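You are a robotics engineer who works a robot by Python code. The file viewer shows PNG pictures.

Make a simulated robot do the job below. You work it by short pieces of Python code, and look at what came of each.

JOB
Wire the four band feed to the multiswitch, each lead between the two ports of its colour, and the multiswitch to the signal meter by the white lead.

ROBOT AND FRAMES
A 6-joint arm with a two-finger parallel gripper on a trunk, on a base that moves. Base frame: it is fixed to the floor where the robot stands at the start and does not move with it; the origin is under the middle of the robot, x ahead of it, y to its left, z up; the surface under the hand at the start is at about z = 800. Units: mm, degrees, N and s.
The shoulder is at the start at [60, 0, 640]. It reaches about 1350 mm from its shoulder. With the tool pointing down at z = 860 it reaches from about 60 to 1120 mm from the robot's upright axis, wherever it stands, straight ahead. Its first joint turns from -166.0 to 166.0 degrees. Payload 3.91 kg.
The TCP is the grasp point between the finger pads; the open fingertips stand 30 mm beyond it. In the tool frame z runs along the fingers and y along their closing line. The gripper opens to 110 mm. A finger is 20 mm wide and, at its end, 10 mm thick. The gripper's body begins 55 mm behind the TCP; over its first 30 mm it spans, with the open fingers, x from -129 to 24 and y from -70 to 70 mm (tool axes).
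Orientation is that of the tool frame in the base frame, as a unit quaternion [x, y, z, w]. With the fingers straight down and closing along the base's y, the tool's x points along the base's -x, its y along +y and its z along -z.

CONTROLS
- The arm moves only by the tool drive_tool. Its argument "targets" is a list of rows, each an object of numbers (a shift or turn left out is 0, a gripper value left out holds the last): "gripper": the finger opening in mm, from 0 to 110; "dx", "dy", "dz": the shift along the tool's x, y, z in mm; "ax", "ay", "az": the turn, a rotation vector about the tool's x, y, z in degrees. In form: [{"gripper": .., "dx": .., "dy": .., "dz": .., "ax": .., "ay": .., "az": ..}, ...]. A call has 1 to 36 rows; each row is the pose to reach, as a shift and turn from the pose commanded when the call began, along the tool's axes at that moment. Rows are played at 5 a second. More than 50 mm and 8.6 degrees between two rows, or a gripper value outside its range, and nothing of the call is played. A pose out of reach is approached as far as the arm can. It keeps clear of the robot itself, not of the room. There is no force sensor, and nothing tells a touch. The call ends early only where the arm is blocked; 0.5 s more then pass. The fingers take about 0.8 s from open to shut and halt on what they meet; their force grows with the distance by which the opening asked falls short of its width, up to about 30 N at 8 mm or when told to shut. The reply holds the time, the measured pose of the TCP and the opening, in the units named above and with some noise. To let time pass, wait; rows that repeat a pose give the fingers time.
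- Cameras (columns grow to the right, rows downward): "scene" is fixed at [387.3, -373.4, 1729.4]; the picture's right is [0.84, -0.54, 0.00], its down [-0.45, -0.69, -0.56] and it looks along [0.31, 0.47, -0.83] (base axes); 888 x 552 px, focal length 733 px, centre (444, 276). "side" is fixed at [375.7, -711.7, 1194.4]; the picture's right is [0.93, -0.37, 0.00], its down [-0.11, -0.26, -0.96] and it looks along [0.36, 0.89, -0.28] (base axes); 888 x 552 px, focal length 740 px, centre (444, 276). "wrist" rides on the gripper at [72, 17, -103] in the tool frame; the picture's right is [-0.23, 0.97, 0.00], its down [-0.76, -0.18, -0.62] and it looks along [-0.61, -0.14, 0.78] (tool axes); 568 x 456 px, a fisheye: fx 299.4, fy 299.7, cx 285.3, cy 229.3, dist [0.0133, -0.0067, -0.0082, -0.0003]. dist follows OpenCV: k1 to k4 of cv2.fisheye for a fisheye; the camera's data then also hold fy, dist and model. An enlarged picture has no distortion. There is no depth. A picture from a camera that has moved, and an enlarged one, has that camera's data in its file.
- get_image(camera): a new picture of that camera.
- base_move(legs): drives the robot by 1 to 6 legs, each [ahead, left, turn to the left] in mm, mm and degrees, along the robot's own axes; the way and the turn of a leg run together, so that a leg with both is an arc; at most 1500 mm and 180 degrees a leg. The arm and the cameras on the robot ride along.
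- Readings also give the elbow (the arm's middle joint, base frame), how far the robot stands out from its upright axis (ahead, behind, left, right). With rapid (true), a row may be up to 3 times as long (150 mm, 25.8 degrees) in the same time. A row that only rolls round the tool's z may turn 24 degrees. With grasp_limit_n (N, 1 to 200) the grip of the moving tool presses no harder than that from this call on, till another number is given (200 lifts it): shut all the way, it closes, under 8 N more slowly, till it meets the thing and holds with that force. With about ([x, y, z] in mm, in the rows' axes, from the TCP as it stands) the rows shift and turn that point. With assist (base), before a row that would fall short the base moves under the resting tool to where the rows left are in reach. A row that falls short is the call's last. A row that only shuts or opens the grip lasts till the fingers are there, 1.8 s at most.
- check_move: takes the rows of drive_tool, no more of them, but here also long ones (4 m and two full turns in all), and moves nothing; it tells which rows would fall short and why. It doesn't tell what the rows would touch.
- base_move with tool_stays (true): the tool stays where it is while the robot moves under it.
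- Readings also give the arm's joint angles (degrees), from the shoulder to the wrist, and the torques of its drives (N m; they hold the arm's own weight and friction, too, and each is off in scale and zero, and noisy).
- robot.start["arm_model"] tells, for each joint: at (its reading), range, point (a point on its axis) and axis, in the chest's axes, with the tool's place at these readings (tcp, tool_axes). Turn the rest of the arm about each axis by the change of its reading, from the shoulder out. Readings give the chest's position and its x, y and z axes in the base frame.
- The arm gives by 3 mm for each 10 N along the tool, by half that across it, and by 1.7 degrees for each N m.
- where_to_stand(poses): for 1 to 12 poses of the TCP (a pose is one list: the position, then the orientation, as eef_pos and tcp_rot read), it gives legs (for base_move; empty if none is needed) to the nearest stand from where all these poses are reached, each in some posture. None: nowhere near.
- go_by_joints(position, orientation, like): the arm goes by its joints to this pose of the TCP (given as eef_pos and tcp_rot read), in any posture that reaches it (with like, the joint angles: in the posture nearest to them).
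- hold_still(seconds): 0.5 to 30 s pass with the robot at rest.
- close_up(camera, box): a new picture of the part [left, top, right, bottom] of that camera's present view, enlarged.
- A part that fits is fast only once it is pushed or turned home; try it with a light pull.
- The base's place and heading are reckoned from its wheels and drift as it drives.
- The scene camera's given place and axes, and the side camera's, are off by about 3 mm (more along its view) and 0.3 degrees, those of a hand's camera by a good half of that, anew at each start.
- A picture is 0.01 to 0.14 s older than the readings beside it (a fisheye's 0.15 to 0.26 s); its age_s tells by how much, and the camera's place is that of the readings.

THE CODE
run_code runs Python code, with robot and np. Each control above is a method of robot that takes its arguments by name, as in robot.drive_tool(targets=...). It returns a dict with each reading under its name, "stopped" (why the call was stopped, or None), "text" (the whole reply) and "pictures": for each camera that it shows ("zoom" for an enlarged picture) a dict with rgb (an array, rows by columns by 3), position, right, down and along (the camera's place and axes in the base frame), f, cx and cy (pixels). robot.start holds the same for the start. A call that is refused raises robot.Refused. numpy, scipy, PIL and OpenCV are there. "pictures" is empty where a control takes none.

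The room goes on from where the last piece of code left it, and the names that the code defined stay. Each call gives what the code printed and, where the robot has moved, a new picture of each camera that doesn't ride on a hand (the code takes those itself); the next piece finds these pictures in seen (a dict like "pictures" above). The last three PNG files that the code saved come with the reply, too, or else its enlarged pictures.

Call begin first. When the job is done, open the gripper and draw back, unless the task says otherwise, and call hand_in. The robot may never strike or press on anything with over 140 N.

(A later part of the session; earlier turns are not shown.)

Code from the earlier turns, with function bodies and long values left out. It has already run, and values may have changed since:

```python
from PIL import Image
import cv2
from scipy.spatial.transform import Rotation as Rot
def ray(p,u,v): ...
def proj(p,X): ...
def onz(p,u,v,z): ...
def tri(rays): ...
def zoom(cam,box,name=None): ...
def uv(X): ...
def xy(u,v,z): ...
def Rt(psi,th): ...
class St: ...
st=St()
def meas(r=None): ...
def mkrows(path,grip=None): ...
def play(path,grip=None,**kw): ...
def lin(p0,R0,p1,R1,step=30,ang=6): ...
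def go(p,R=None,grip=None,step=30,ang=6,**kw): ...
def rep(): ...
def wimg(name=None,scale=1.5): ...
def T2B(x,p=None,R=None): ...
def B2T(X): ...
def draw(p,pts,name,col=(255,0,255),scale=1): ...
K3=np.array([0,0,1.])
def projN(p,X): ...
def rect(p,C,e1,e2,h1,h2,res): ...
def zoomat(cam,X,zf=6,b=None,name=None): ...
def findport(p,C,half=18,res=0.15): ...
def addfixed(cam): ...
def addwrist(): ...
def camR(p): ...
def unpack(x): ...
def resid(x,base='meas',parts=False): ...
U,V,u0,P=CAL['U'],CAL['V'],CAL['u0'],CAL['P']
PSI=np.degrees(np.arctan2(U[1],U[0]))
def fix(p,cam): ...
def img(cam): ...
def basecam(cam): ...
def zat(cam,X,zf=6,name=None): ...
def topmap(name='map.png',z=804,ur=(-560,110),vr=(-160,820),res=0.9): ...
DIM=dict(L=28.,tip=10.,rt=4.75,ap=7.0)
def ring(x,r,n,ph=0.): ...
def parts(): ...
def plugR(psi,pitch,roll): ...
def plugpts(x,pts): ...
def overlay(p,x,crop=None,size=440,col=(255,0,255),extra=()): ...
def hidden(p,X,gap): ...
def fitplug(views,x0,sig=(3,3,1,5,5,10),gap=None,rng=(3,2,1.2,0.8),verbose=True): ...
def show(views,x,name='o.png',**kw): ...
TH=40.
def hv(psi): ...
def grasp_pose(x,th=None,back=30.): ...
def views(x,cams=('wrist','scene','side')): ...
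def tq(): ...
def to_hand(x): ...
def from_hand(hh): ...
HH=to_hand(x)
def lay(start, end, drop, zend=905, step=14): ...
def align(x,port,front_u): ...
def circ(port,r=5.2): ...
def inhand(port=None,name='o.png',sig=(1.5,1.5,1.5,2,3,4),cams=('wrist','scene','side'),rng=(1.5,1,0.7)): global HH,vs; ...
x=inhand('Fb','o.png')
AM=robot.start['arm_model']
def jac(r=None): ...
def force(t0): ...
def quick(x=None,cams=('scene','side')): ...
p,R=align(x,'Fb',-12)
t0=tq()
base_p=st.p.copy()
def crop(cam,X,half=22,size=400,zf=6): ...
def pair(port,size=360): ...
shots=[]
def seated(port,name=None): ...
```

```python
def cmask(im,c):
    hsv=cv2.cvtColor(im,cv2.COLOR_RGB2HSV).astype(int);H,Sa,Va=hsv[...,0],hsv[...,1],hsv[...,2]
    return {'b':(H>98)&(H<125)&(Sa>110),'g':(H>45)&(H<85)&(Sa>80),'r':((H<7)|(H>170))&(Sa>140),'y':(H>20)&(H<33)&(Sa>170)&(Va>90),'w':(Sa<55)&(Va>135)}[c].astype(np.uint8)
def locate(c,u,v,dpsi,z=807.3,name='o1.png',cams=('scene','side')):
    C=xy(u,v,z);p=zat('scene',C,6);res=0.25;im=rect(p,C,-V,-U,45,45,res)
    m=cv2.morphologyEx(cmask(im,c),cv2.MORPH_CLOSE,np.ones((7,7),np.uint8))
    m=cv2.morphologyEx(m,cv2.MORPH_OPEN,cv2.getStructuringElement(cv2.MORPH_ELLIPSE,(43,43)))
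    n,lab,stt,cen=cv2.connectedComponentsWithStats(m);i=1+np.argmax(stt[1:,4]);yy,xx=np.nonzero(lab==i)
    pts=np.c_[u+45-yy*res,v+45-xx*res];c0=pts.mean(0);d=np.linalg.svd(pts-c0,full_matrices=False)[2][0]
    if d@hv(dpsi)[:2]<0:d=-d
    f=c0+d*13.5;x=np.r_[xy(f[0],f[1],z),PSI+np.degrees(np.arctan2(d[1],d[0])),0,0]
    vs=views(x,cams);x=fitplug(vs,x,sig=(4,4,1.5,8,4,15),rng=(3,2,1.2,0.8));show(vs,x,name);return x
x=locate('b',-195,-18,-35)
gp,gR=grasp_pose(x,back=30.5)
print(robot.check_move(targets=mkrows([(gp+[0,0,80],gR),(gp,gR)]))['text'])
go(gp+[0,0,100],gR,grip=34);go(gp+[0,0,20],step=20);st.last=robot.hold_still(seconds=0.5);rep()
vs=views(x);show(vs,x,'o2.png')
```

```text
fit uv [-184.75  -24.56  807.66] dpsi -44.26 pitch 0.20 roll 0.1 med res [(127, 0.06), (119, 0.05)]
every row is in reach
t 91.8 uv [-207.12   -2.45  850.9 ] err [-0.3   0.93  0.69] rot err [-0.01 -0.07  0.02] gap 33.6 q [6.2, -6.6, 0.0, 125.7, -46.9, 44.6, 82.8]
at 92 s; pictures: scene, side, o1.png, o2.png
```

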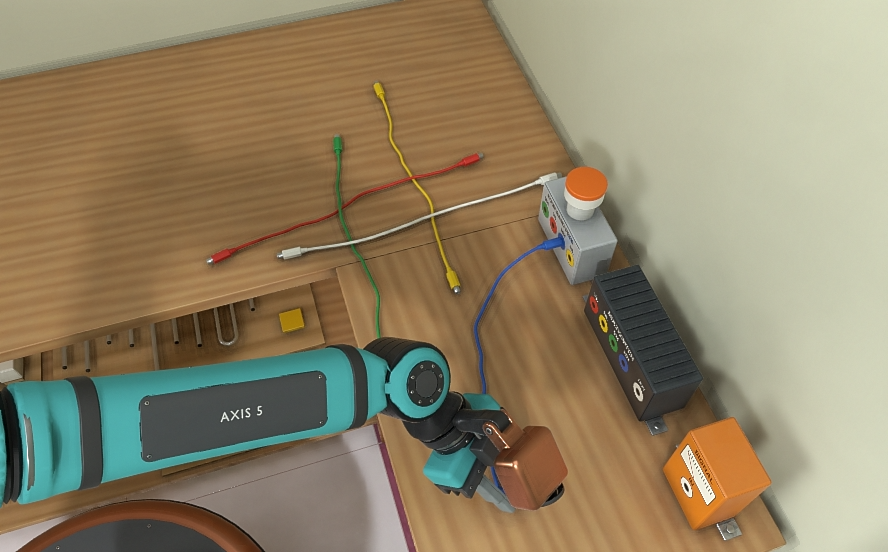

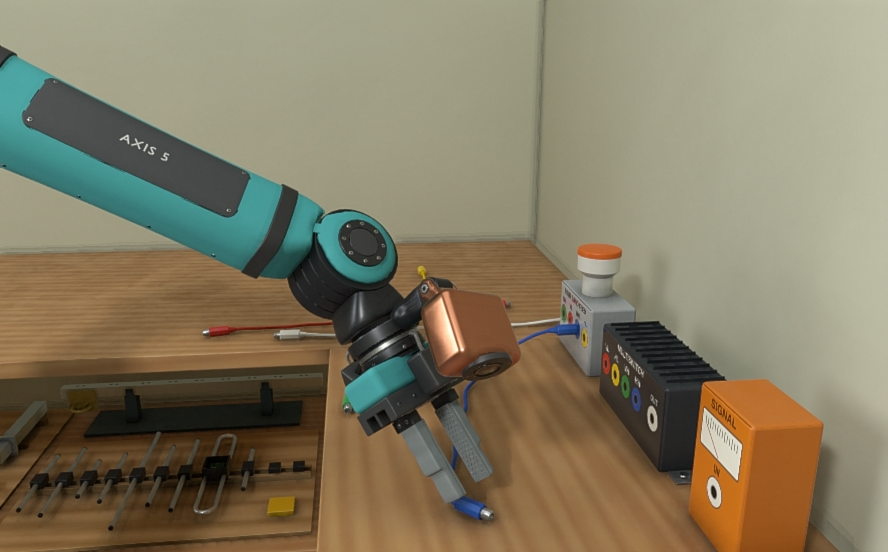

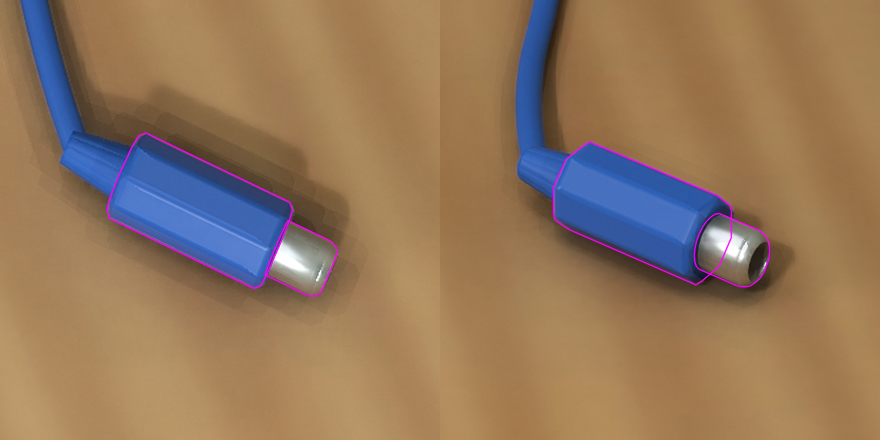

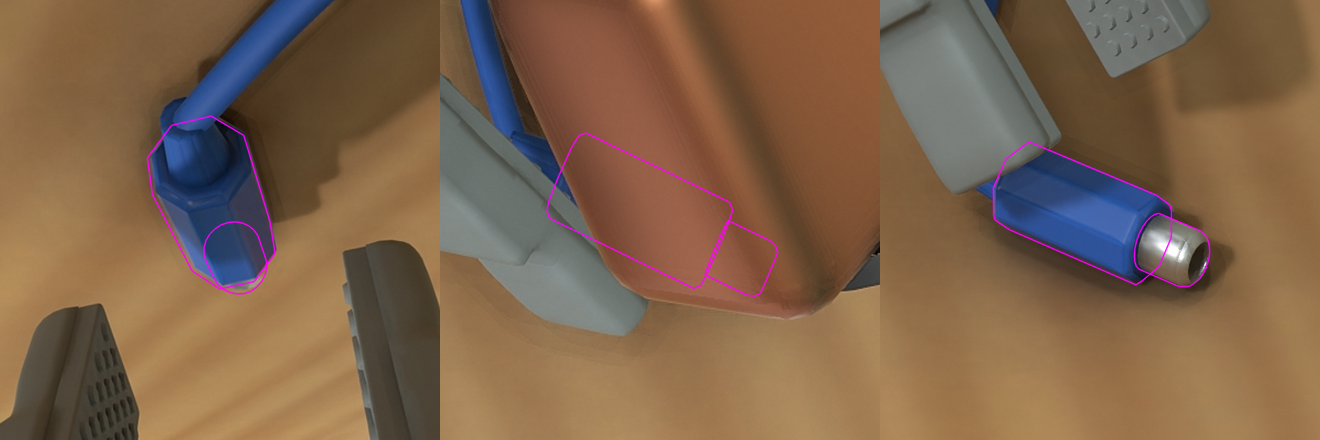

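```python
def pick(x,gp,op=26):
    global HH
    go(gp+[0,0,6],grip=op,step=10);go(gp,step=3)
    play([(st.p,st.R)],grip=0);st.last=robot.hold_still(seconds=0.5);rep()
    xx=x.copy();HH=to_hand(xx);h=HH[0].copy();h[1]=0;HH=(h,HH[1])
    go(st.p+[0,0,25],step=8)
pick(x,gp)
go(xy(-190,20,900),Rt(PSI-10,TH),step=12,ang=4)
go(xy(-150,97,895),Rt(PSI,TH),step=12,ang=4)
go(xy(-85,97,885),step=12);st.last=robot.hold_still(seconds=0.5);rep()
x=inhand('Mb','o.png')
```

```text
t 94.6 uv [-206.25   -1.08  829.7 ] err [ 0.9   2.03 -0.51] rot err [0.21 0.1  0.07] gap 12.6 q [6.3, -5.6, 0.0, 127.0, -48.6, 43.1, 85.1]
t 103.3 uv [-83.88  98.06 884.9 ] err [ 1.36  0.74 -0.1 ] rot err [-0.29 -0.09  0.01] gap 12.6 q [6.7, 0.1, 0.0, 114.8, -12.5, 25.8, 17.5]
fit uv [-54.44  96.81 862.14] dpsi -0.06 pitch -0.78 roll -0.4 med res [(17, 0.13), (36, 0.1), (62, 0.05)]
tip rel port (u,v,z) [-45.24  -0.61  13.72] in hand [-8.71 -0.19 37.15]
at 103 s; pictures: scene, side, o.png
```

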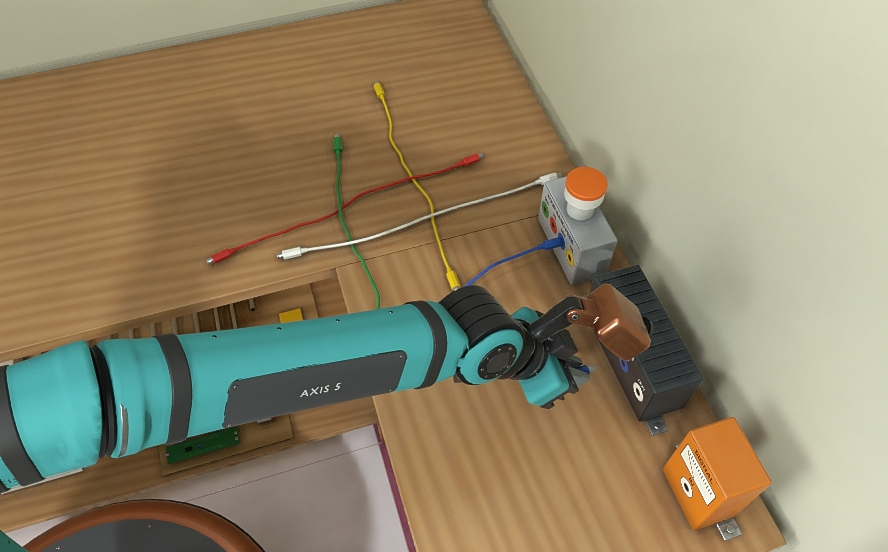

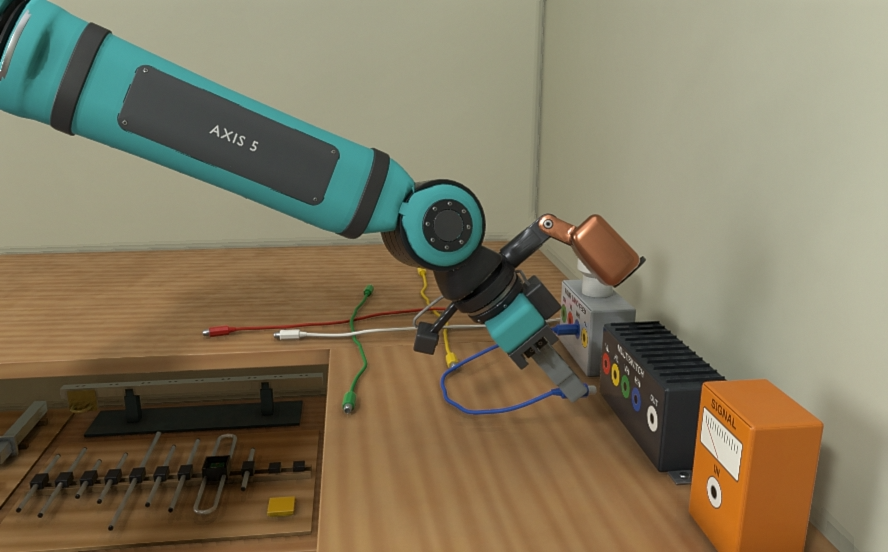

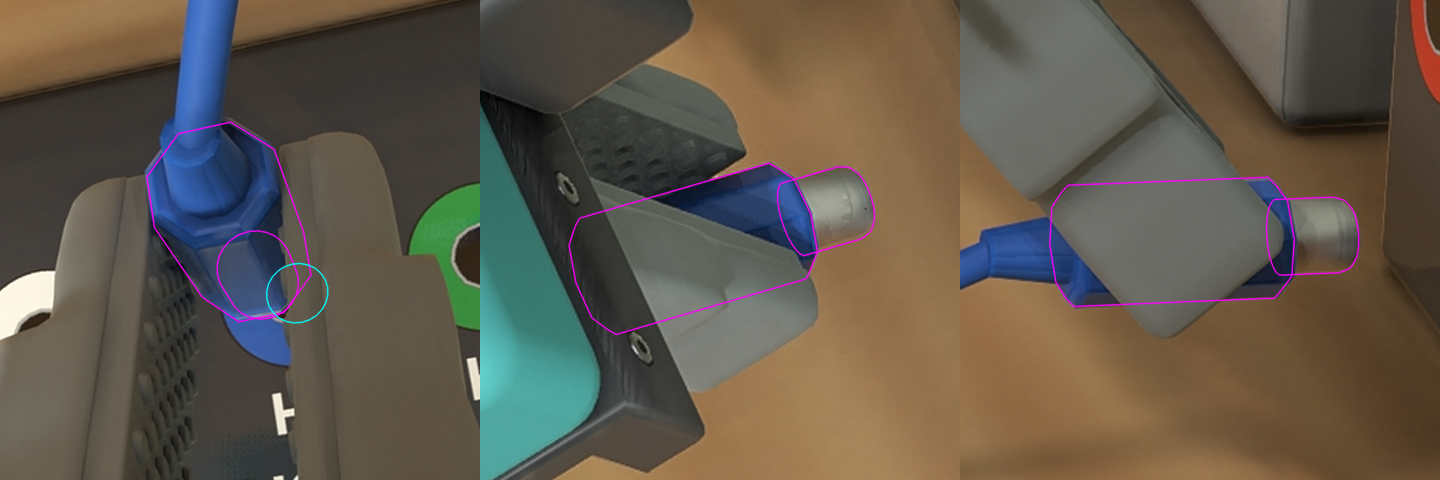

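```python
def approach(port,name='o1.png',**kw):
    p,R=align(from_hand(HH),port,-35);go(p,R,step=10,ang=3)
    p,R=align(from_hand(HH),port,-17);go(p,R,step=6);st.last=robot.hold_still(seconds=0.5)
    return inhand(port,name,**kw)
def push(port,name='o.png'):
    global t0,base_p
    p,R=align(from_hand(HH),port,-12);go(p,R,step=3);t0=tq();base_p=st.p.copy();shots=[]
    for fu in(-8,-5,-2,1,3,4.5,6):
        go(base_p+U*(fu+12),step=1.5);F=force(t0);print(fu,'F',F,'meas',uv(meas()[0])-uv(st.p),st.last['finger_gap'])
        if fu in(-5,1,4.5,6) or F[0]>19: shots.append(pair(port))
        if F[0]>19: break
    Image.fromarray(np.hstack(shots)).save(name)
x=approach('Mb')
tipoff=uv(plugpts(x,np.array([[DIM['tip'],0,0]]))[0])-uv(P['Mb'])
if abs(tipoff[1])<1 and abs(tipoff[2])<1: push('Mb')
```

```text
fit uv [-16.6   97.76 848.1 ] dpsi 0.83 pitch 0.02 roll -0.4 med res [(17, 0.12), (36, 0.11), (60, 0.1)]
tip rel port (u,v,z) [-7.4   0.48 -0.19] in hand [-8.89  0.16 37.56]
-8 F [-0.01 -0.17  0.95] meas [-0.21  0.42  0.25] 12.6
-5 F [ 2.23  1.47 -0.72] meas [-0.72 -0.36 -0.05] 12.6
-2 F [8.3  1.3  0.77] meas [-0.61  0.37  1.15] 12.6
1 F [7.23 0.78 1.88] meas [-2.16  1.17 -0.95] 12.6
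3 F [7.67 0.75 1.14] meas [-2.12  2.04 -1.05] 12.6
4.5 F [11.38  0.41  2.42] meas [-3.52  2.06 -0.95] 12.6
6 F [15.22 -0.3   2.4 ] meas [-4.9   1.99 -0.85] 12.6
at 112 s; pictures: scene, side, o1.png, o.png
```

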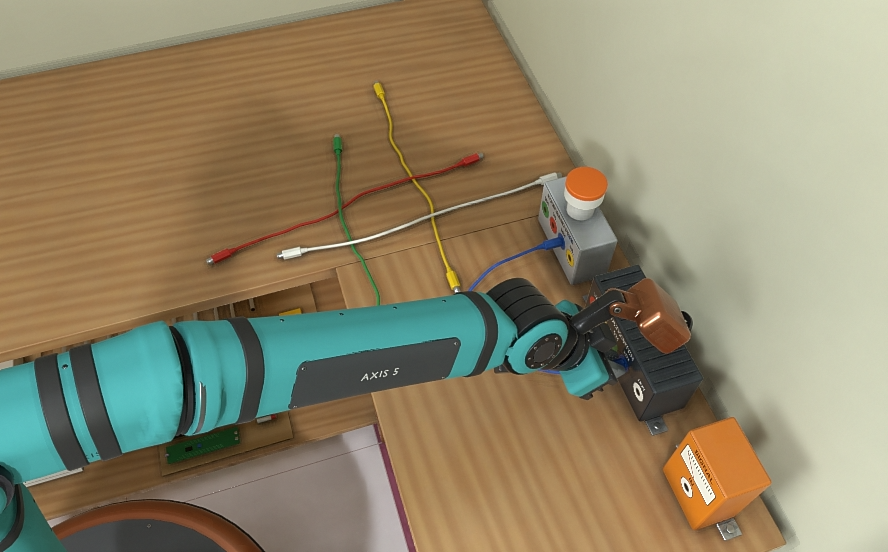

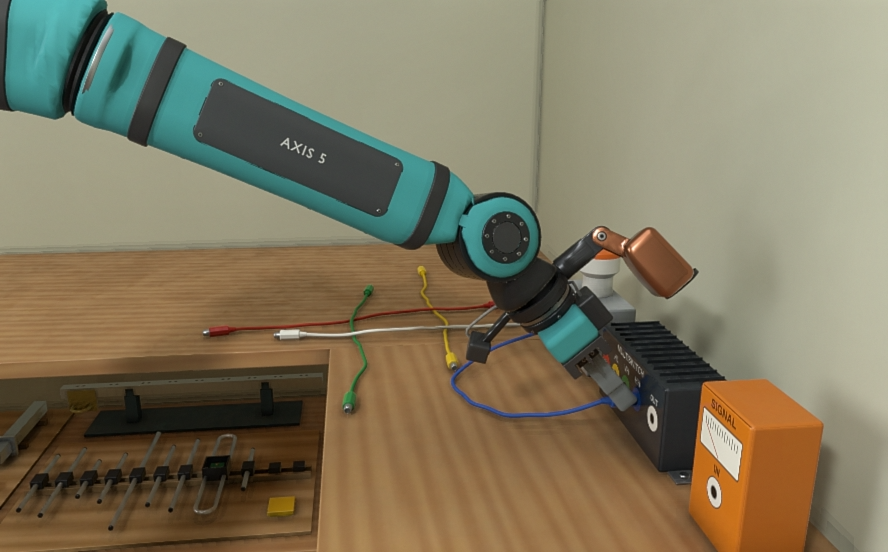

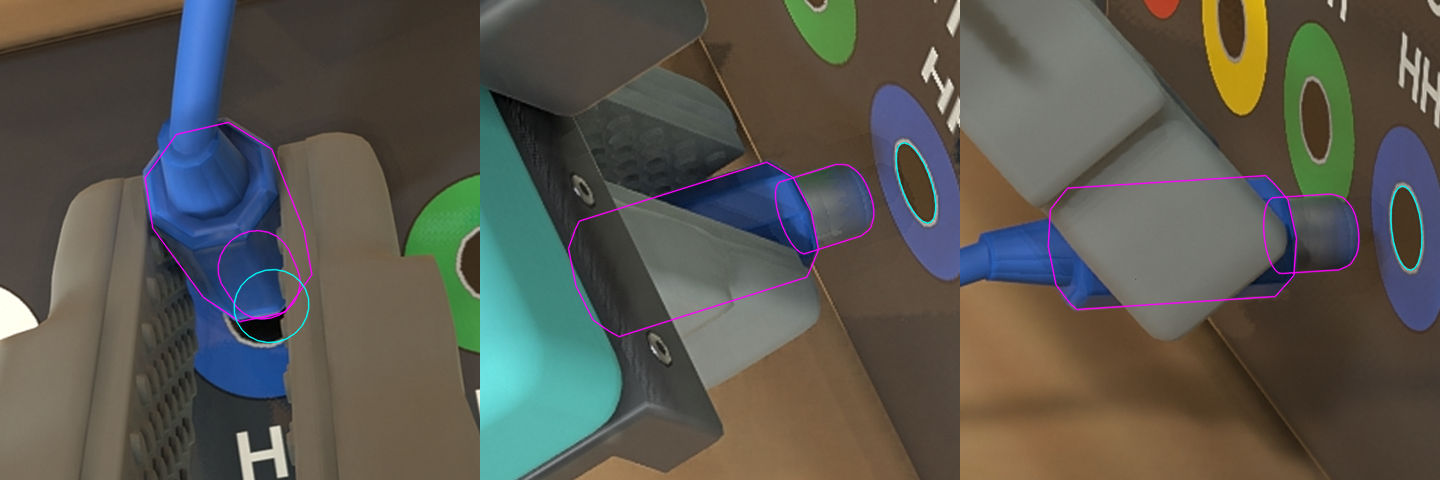

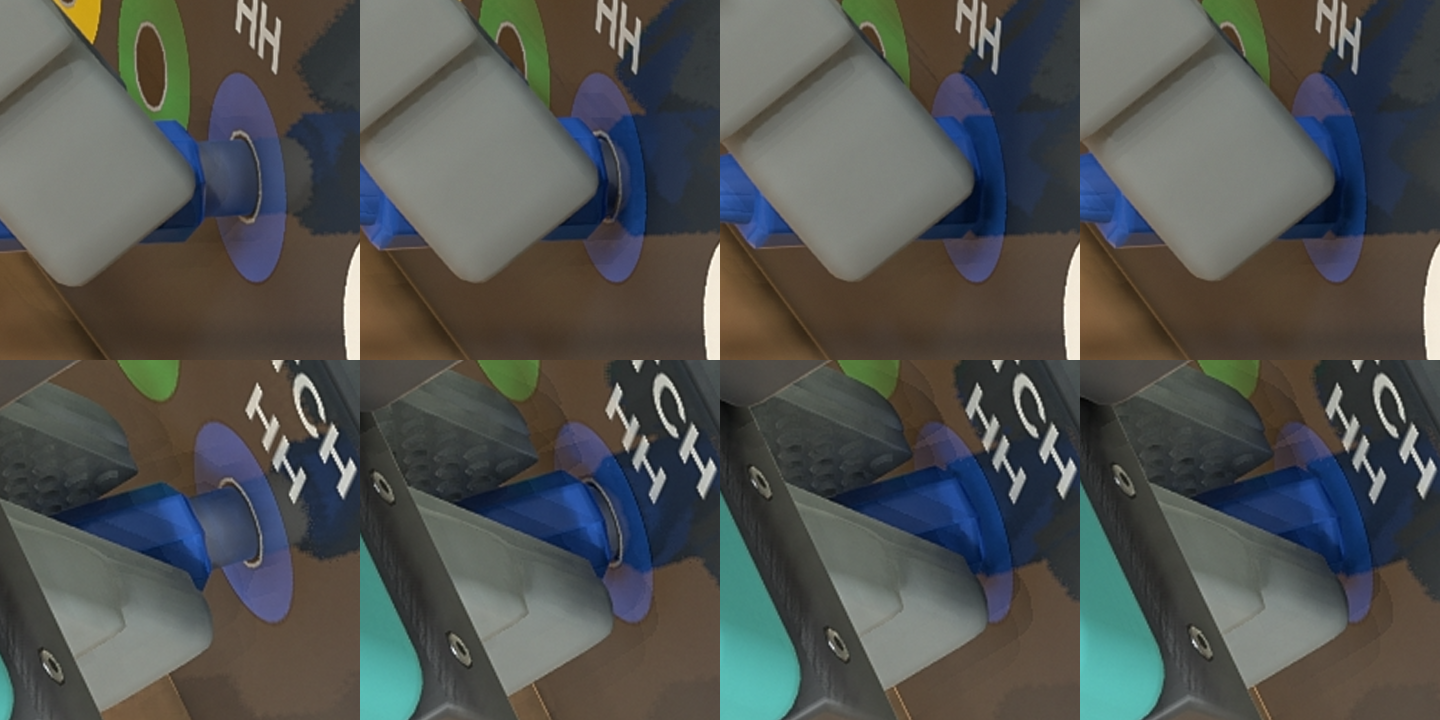

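```python
def release(port,name='o.png',pull=-1.5):
    shots=[]
    for fu in(0.3,pull,4.5,0.7):
        go(base_p+U*(fu+12),step=1.5);print(fu,'F',force(t0),'meas',uv(meas()[0])-uv(st.p),st.last['finger_gap'])
        if fu in(pull,0.7): shots.append(pair(port))
    play([(st.p,st.R)]*2,grip=20)
    go(st.p+st.R.apply([0,0,-12])+K3*8,step=5);go(st.p+K3*45-U*35,step=15)
    shots.append(pair(port));Image.fromarray(np.hstack(shots)).save(name);seated(port)
release('Mb')
go(xy(-200,-60,1000),step=30)
topmap()
x=locate('w',-390,446,180)
```

```text
0.3 F [0.93 1.15 0.72] meas [ 0.61  1.94 -1.15] 12.6
-1.5 F [-5.94 -0.48  0.69] meas [ 2.19  1.98 -1.35] 12.6
4.5 F [9.92 1.12 2.22] meas [-3.52  2.06 -1.05] 12.6
0.7 F [-0.61  1.55  1.04] meas [ 0.18  2.04 -1.15] 12.6
Mb front [-0.22 -0.12  0.05] yaw -0.3 pitch -0.2 roll 8.2
fit uv [-401.72  442.6   808.57] dpsi 178.11 pitch -0.14 roll -2.4 med res [(124, 0.06), (126, 0.09)]
at 121 s; pictures: scene, side, o.png, map.png, o1.png
```

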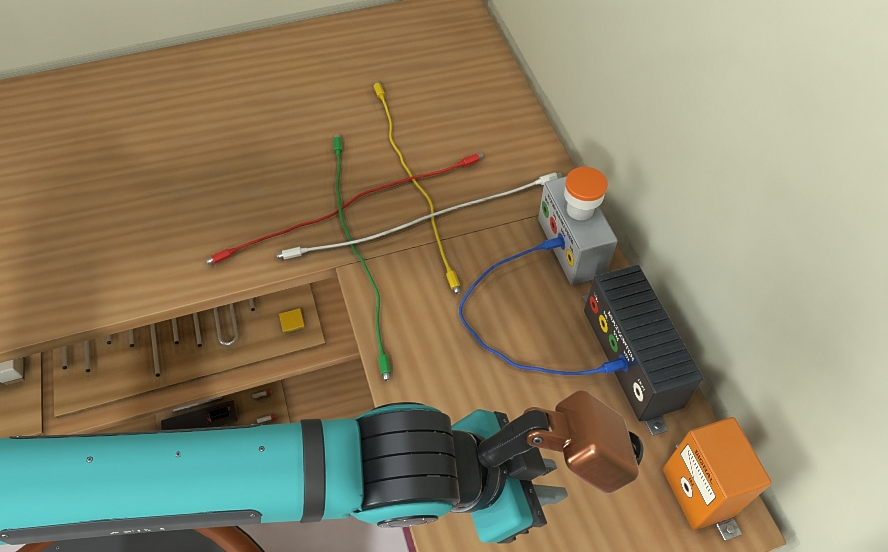

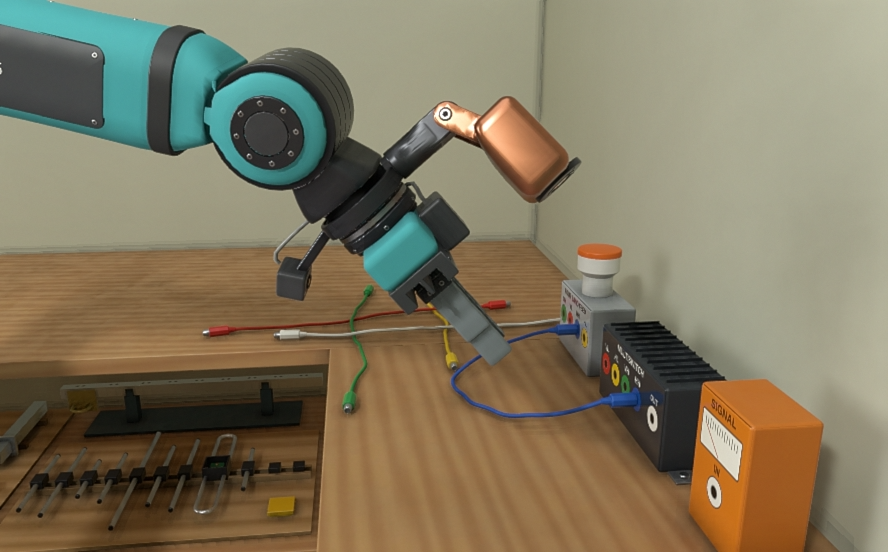

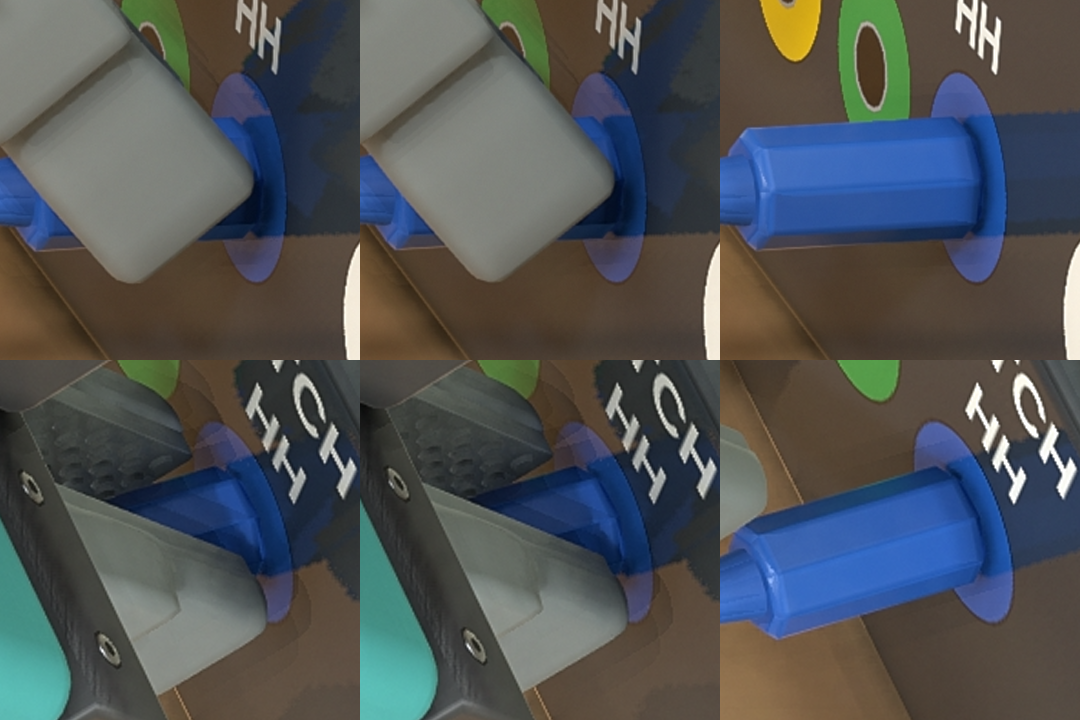

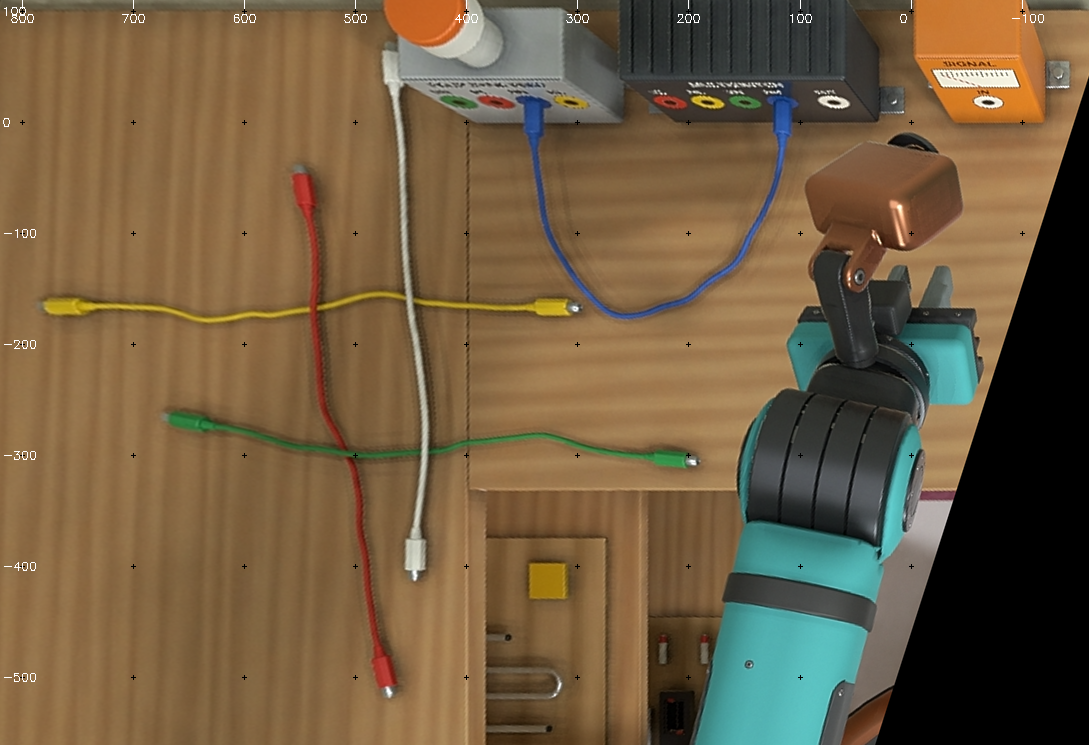

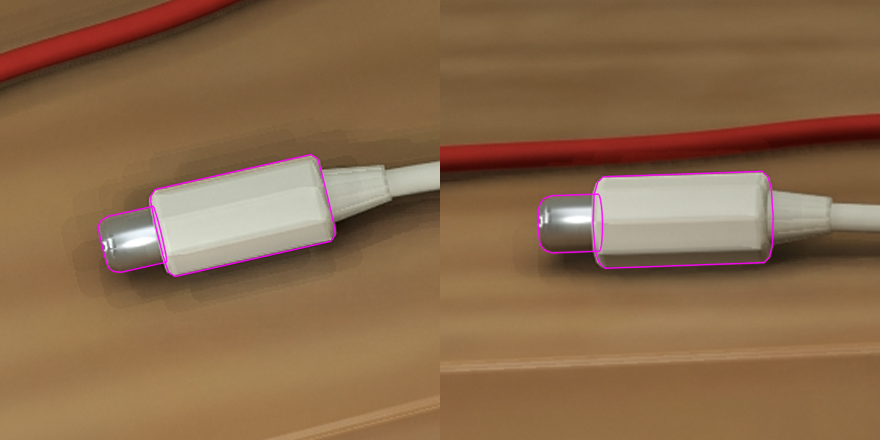

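```python
for th in(40,35,30,25,20):
    gp,gR=grasp_pose(x,th,back=30.5)
    mid=(xy(-280,300,1000),Rt(PSI+90,th))
    print(th,robot.check_move(targets=mkrows([mid,(gp+[0,0,100],gR),(gp,gR)]))['text'])
```

```text
40 every row is in reach
35 every row is in reach
30 every row is in reach
25 every row is in reach
20 every row is in reach
at 121 s; pictures: scene, side
```

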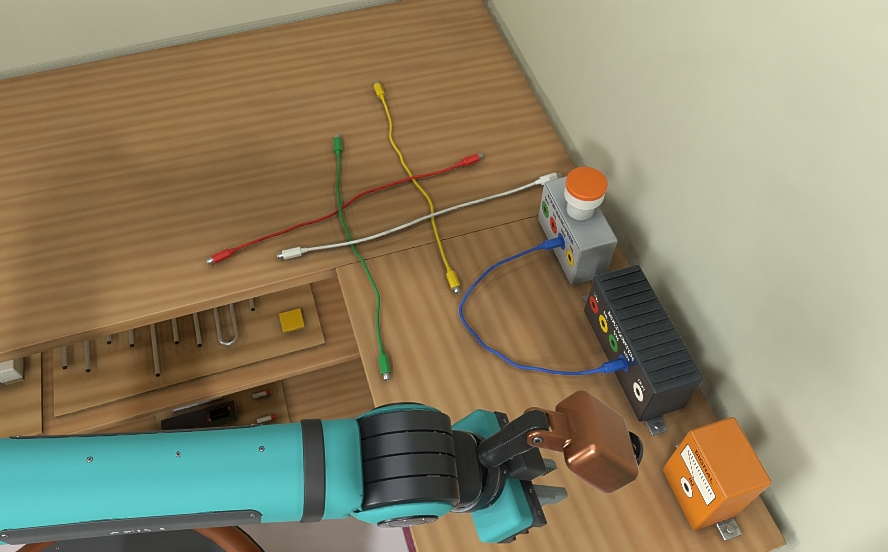

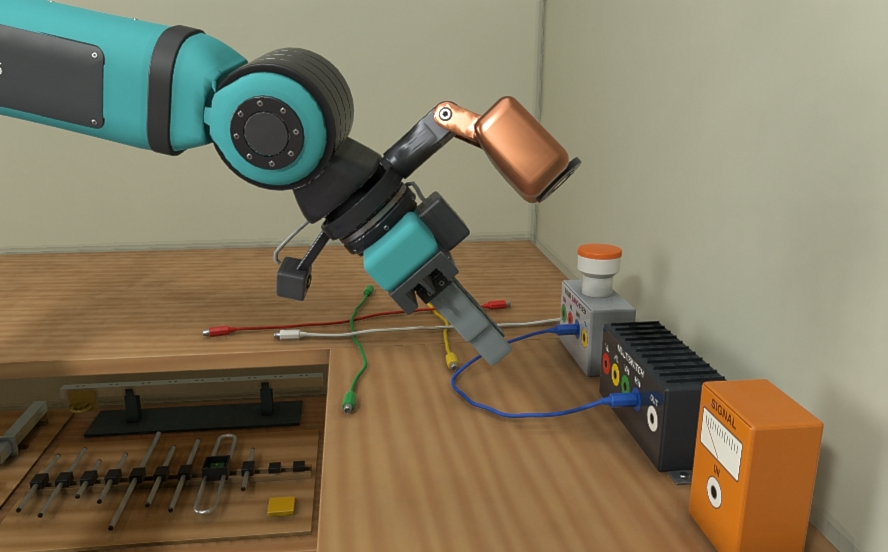

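```python
TH=35.
gp,gR=grasp_pose(x,TH,back=29.5)
go(xy(-280,300,1000),Rt(PSI+90,TH),grip=30);go(gp+[0,0,100],gR);go(gp+[0,0,20],step=20);st.last=robot.hold_still(seconds=0.5);rep()
vs=views(x);show(vs,x,'o2.png')
```

```text
t 130.3 uv [-372.54  441.01  850.4 ] err [-0.45 -0.52 -0.71] rot err [-0.04  0.08 -0.06] gap 29.5 q [-24.0, 10.5, 0.0, 105.0, 22.2, 92.1, -143.7]
at 130 s; pictures: scene, side, o2.png
```

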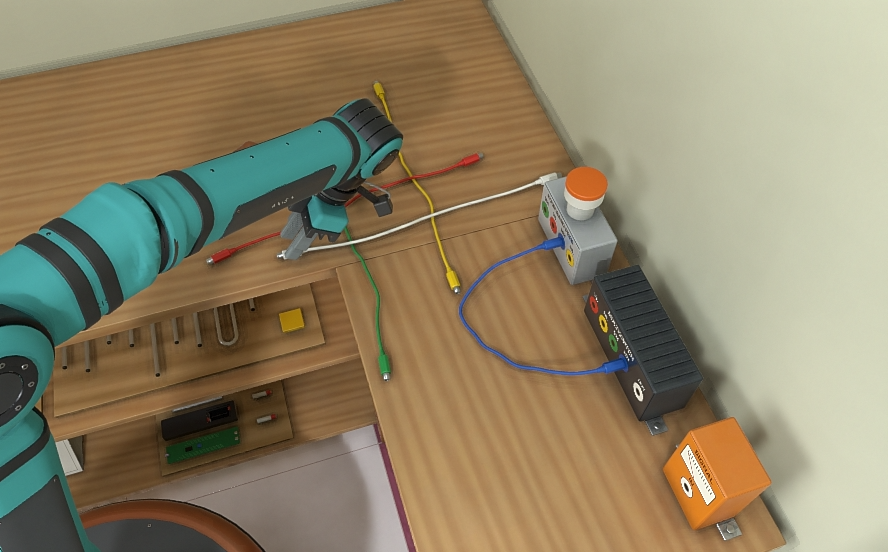

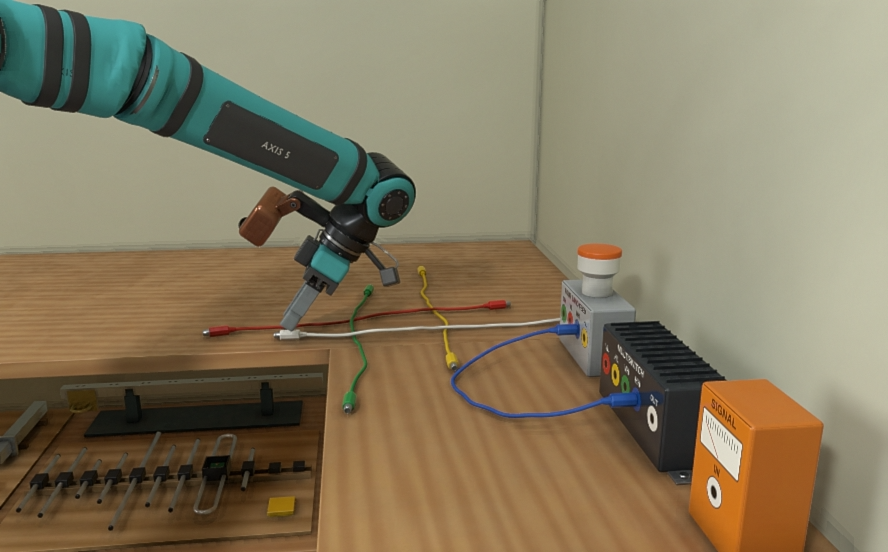

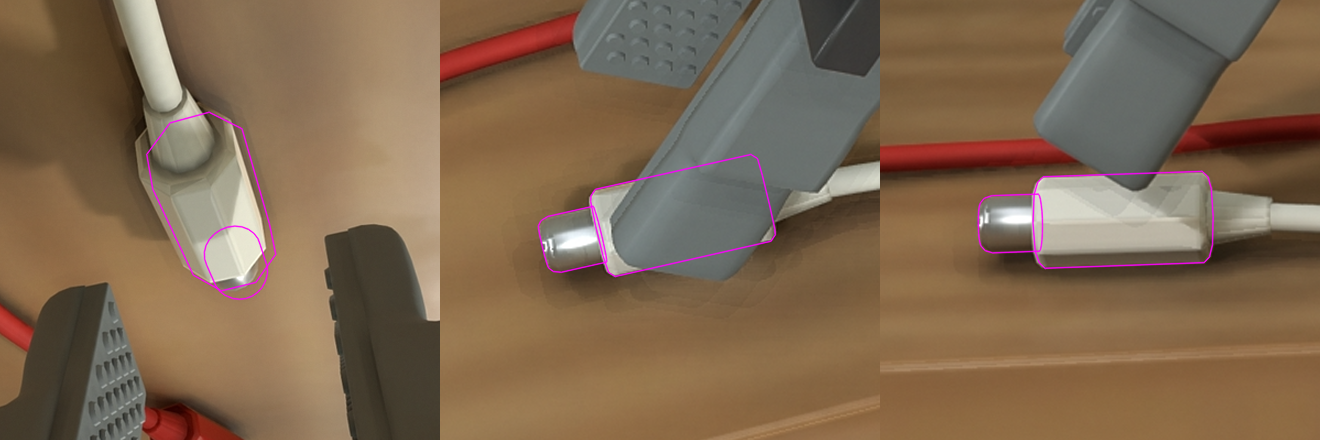

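```python
def wristfix(x):
    vs=views(x,('wrist',));x2=fitplug(vs,x,sig=(2,2,1,2,2,8),rng=(2.5,1.5,1,0.7));d=x2[:3]-x[:3];n=np.cross(K3,hv(x[3]))
    x=x.copy();x[:3]+=n*(d@n);print('side shift',d@n,'dz',d[2]);return x
x=wristfix(x);gp,gR=grasp_pose(x,TH,back=29.5)
pick(x,gp)
go(xy(-440,445,950),step=12)
go(xy(-430,450,1080),Rt(PSI+140,TH),step=12,ang=4);rep()
```

```text
fit uv [-399.74  443.6   807.91] dpsi 178.52 pitch -0.13 roll -0.5 med res [(100, 0.03)]
side shift -1.0647203988797351 dz -0.6615038626938485
t 133.0 uv [-371.3   443.32  830.4 ] err [ 1.04  0.36 -0.71] rot err [-0.06  0.19 -0.17] gap 12.7 q [-24.1, 11.4, 0.0, 106.0, 22.2, 90.4, -144.4]
t 139.4 uv [-429.45  450.47 1079.3 ] err [ 0.66  0.31 -0.7 ] rot err [0.14 0.21 0.11] gap 12.7 q [-24.4, -3.1, 0.0, 96.3, 34.6, 93.4, -100.6]
at 139 s; pictures: scene, side, 361_zoom.png
```

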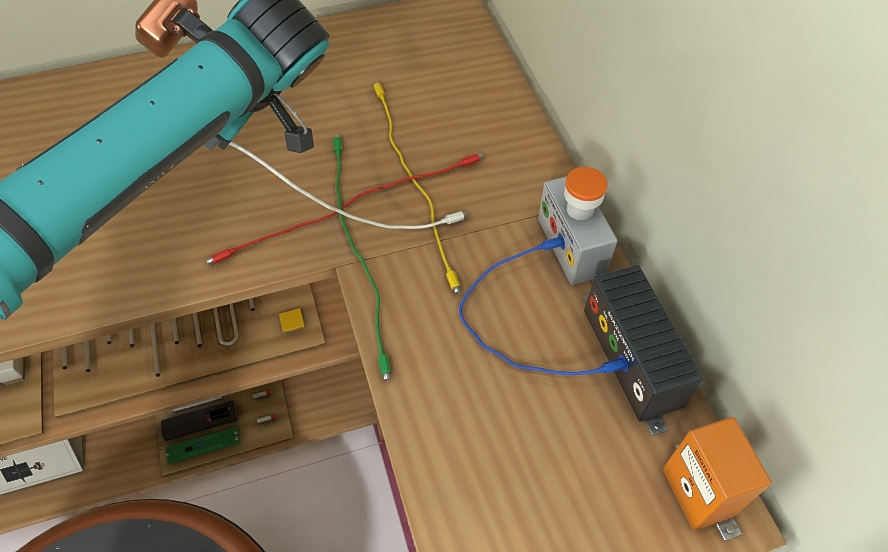

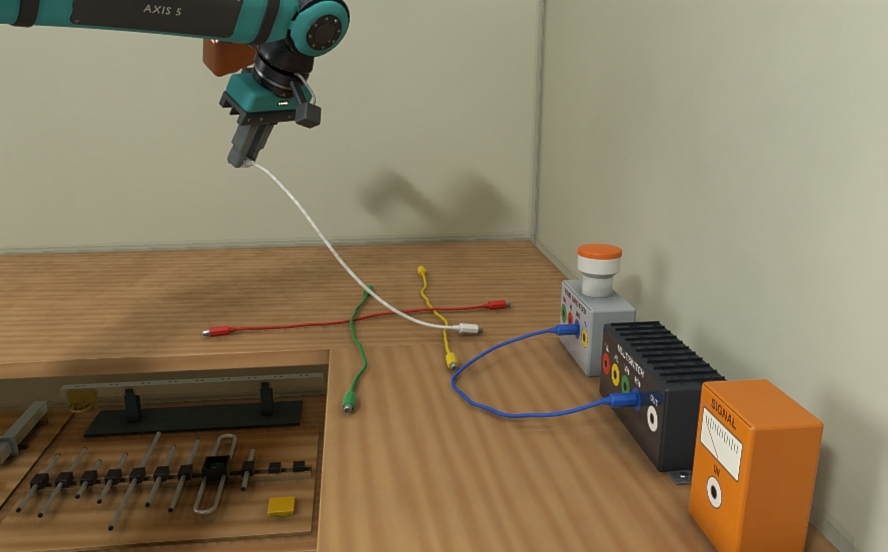

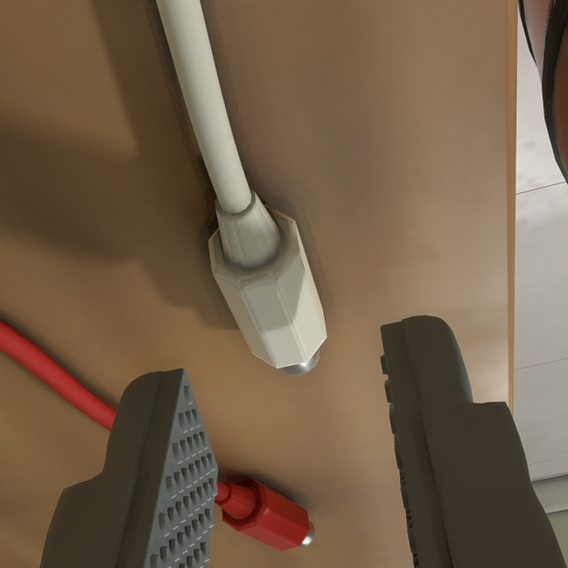

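```python
go(xy(-300,450,1185),Rt(PSI+95,TH),step=12,ang=4)
go(xy(-150,450,1250),Rt(PSI+45,TH),step=12,ang=4)
go(xy(-110,430,1305),Rt(PSI,TH),step=10,ang=4);robot.hold_still(seconds=1)
go(xy(-140,60,1305),step=15);st.last=robot.hold_still(seconds=2);rep()
```

```text
t 158.7 uv [-140.62   59.52 1303.  ] err [-0.73 -0.3  -2.  ] rot err [-0.01  0.14 -0.15] gap 12.7 q [10.1, -2.3, 0.0, 71.2, -2.9, 76.1, 4.8]
at 159 s; pictures: scene, side
```

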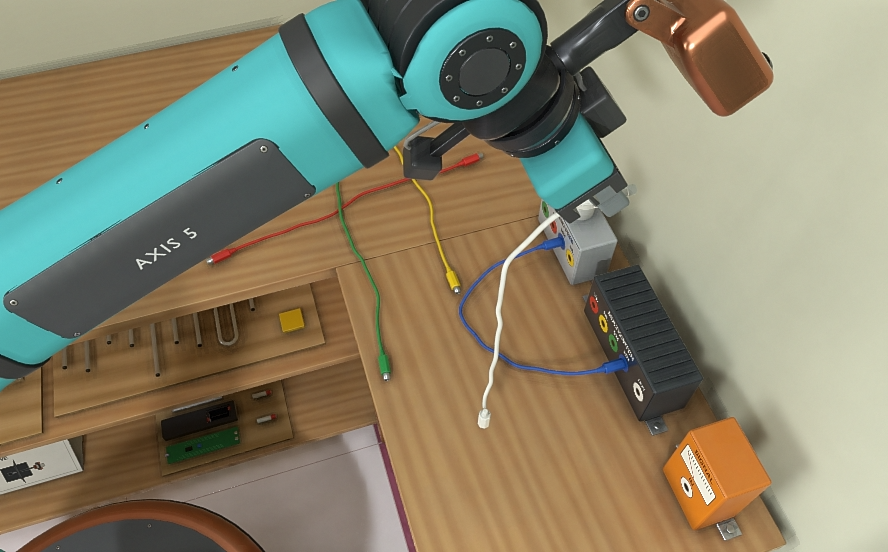

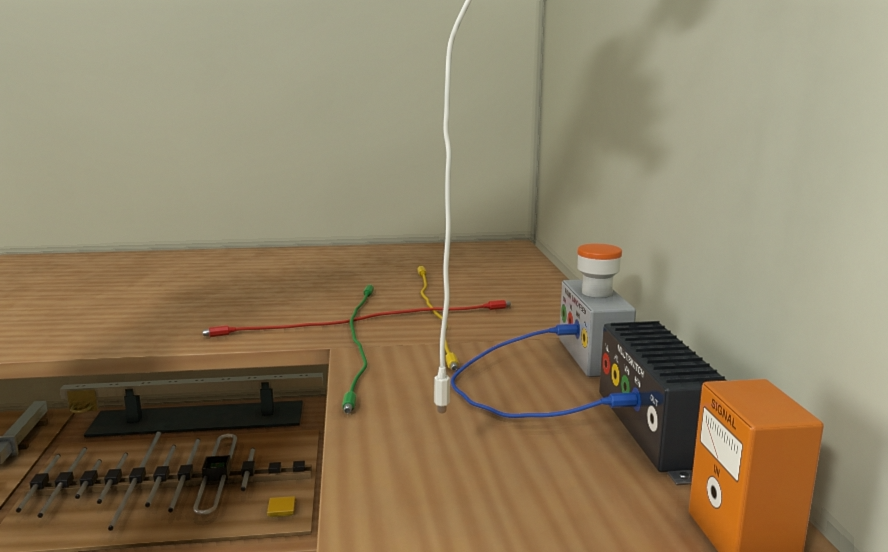

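```python
tipX,e=tri([ray(basecam('scene'),484,428),ray(basecam('side'),441,412)]);print(uv(tipX),e)
drop=st.p[2]-tipX[2];offu=uv(tipX)[0]-uv(st.p)[0];print(drop,offu)
lay((-210-offu,240),(-125,-79),drop)
go(xy(-85,-79,890),step=10);st.last=robot.hold_still(seconds=0.5);rep()
x=inhand('Sw','o.png',rng=(2.5,1.5,1,0.7))
```

```text
[-211.32   61.28  864.8 ] [0.51, 0.51]
440.19839752215523 -71.31871774278534
t 178.0 uv [-85.2  -78.94 889.7 ] err [-0.18  0.11 -0.3 ] rot err [ 0.1   0.13 -0.12] gap 12.6 q [24.4, 1.1, 0.0, 112.0, 10.0, 32.6, -16.1]
fit uv [-56.76 -79.57 866.05] dpsi -0.42 pitch -1.11 roll -1.1 med res [(16, 0.04), (40, 0.09), (50, 0.1)]
tip rel port (u,v,z) [-47.56  -0.94  17.57] in hand [-9.39 -0.57 35.82]
at 178 s; pictures: scene, side, o.png
```

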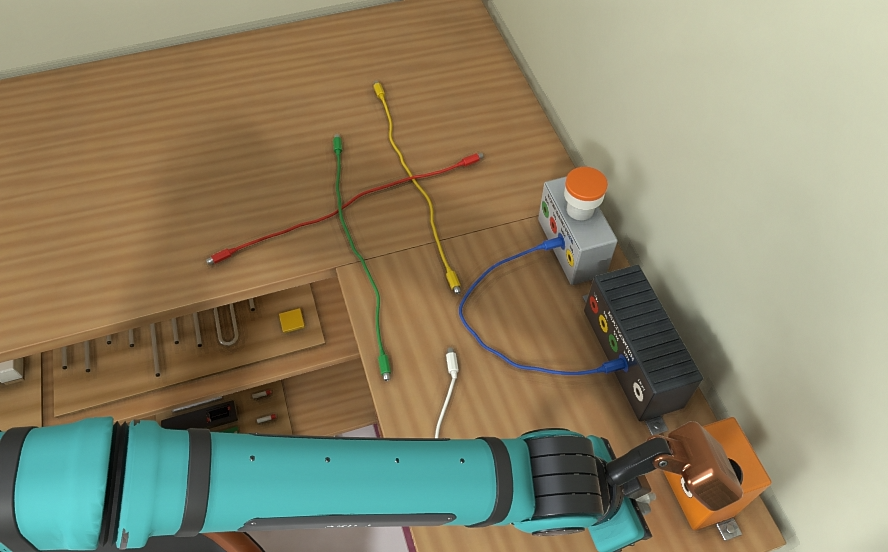

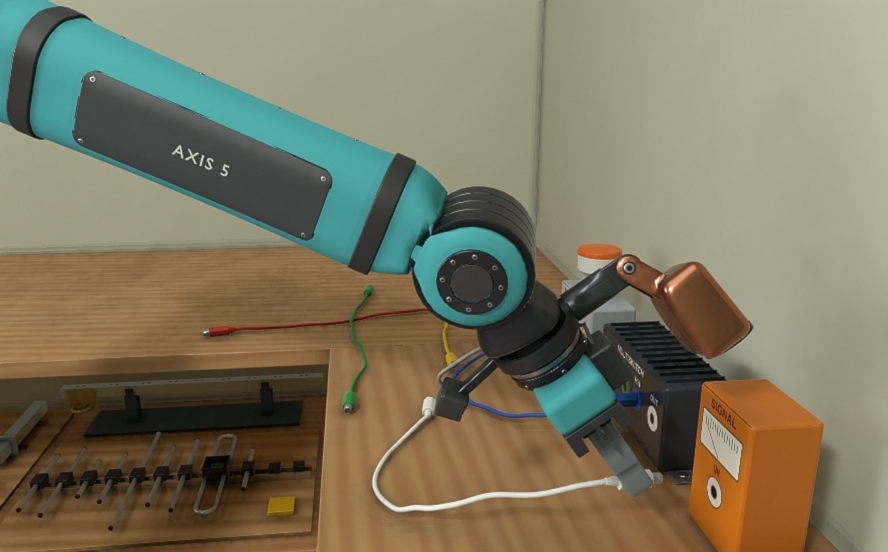

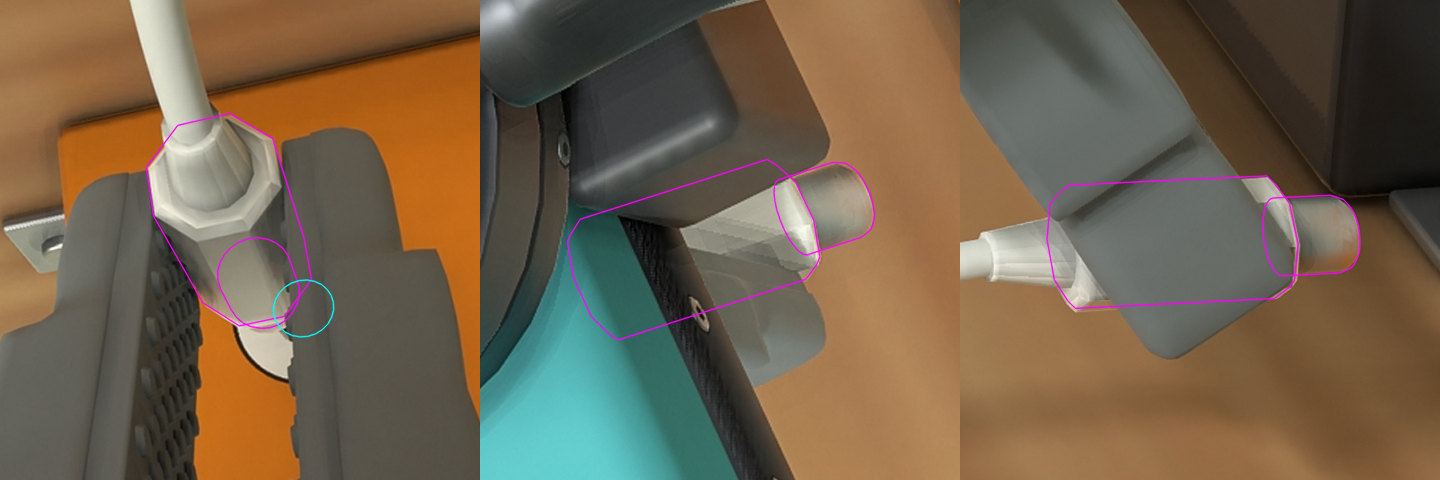

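```python
def plugin(port,**kw):
    x=approach(port,**kw)
    tipoff=uv(plugpts(x,np.array([[DIM['tip'],0,0]]))[0])-uv(P[port])
    if abs(tipoff[1])<1.2 and abs(tipoff[2])<1.2: push(port)
    else: print('not pushed')
plugin('Sw')
```

```text
fit uv [-17.25 -78.61 847.98] dpsi 0.24 pitch -0.82 roll -0.5 med res [(17, 0.04), (37, 0.11), (49, 0.11)]
tip rel port (u,v,z) [-8.06  0.12 -0.45] in hand [-9.   -0.49 35.92]
-8 F [1.22 0.56 1.83] meas [-0.68 -1.07 -1.91] 12.6
-5 F [ 4.27 -0.37  2.66] meas [-1.92 -0.29 -0.71] 12.6
-2 F [ 8.66 -1.34  4.52] meas [-2.23 -0.29 -0.51] 12.6
1 F [ 8.33 -0.4   4.12] meas [-2.38  0.68 -0.61] 12.6
3 F [11.25  1.16  3.9 ] meas [-3.43  0.21 -1.11] 12.6
4.5 F [14.2   1.52  3.51] meas [-4.83  0.24 -1.01] 12.6
6 F [21.12 -0.3   3.13] meas [-6.11  0.19 -0.81] 12.6
at 187 s; pictures: scene, side, o1.png, o.png
```

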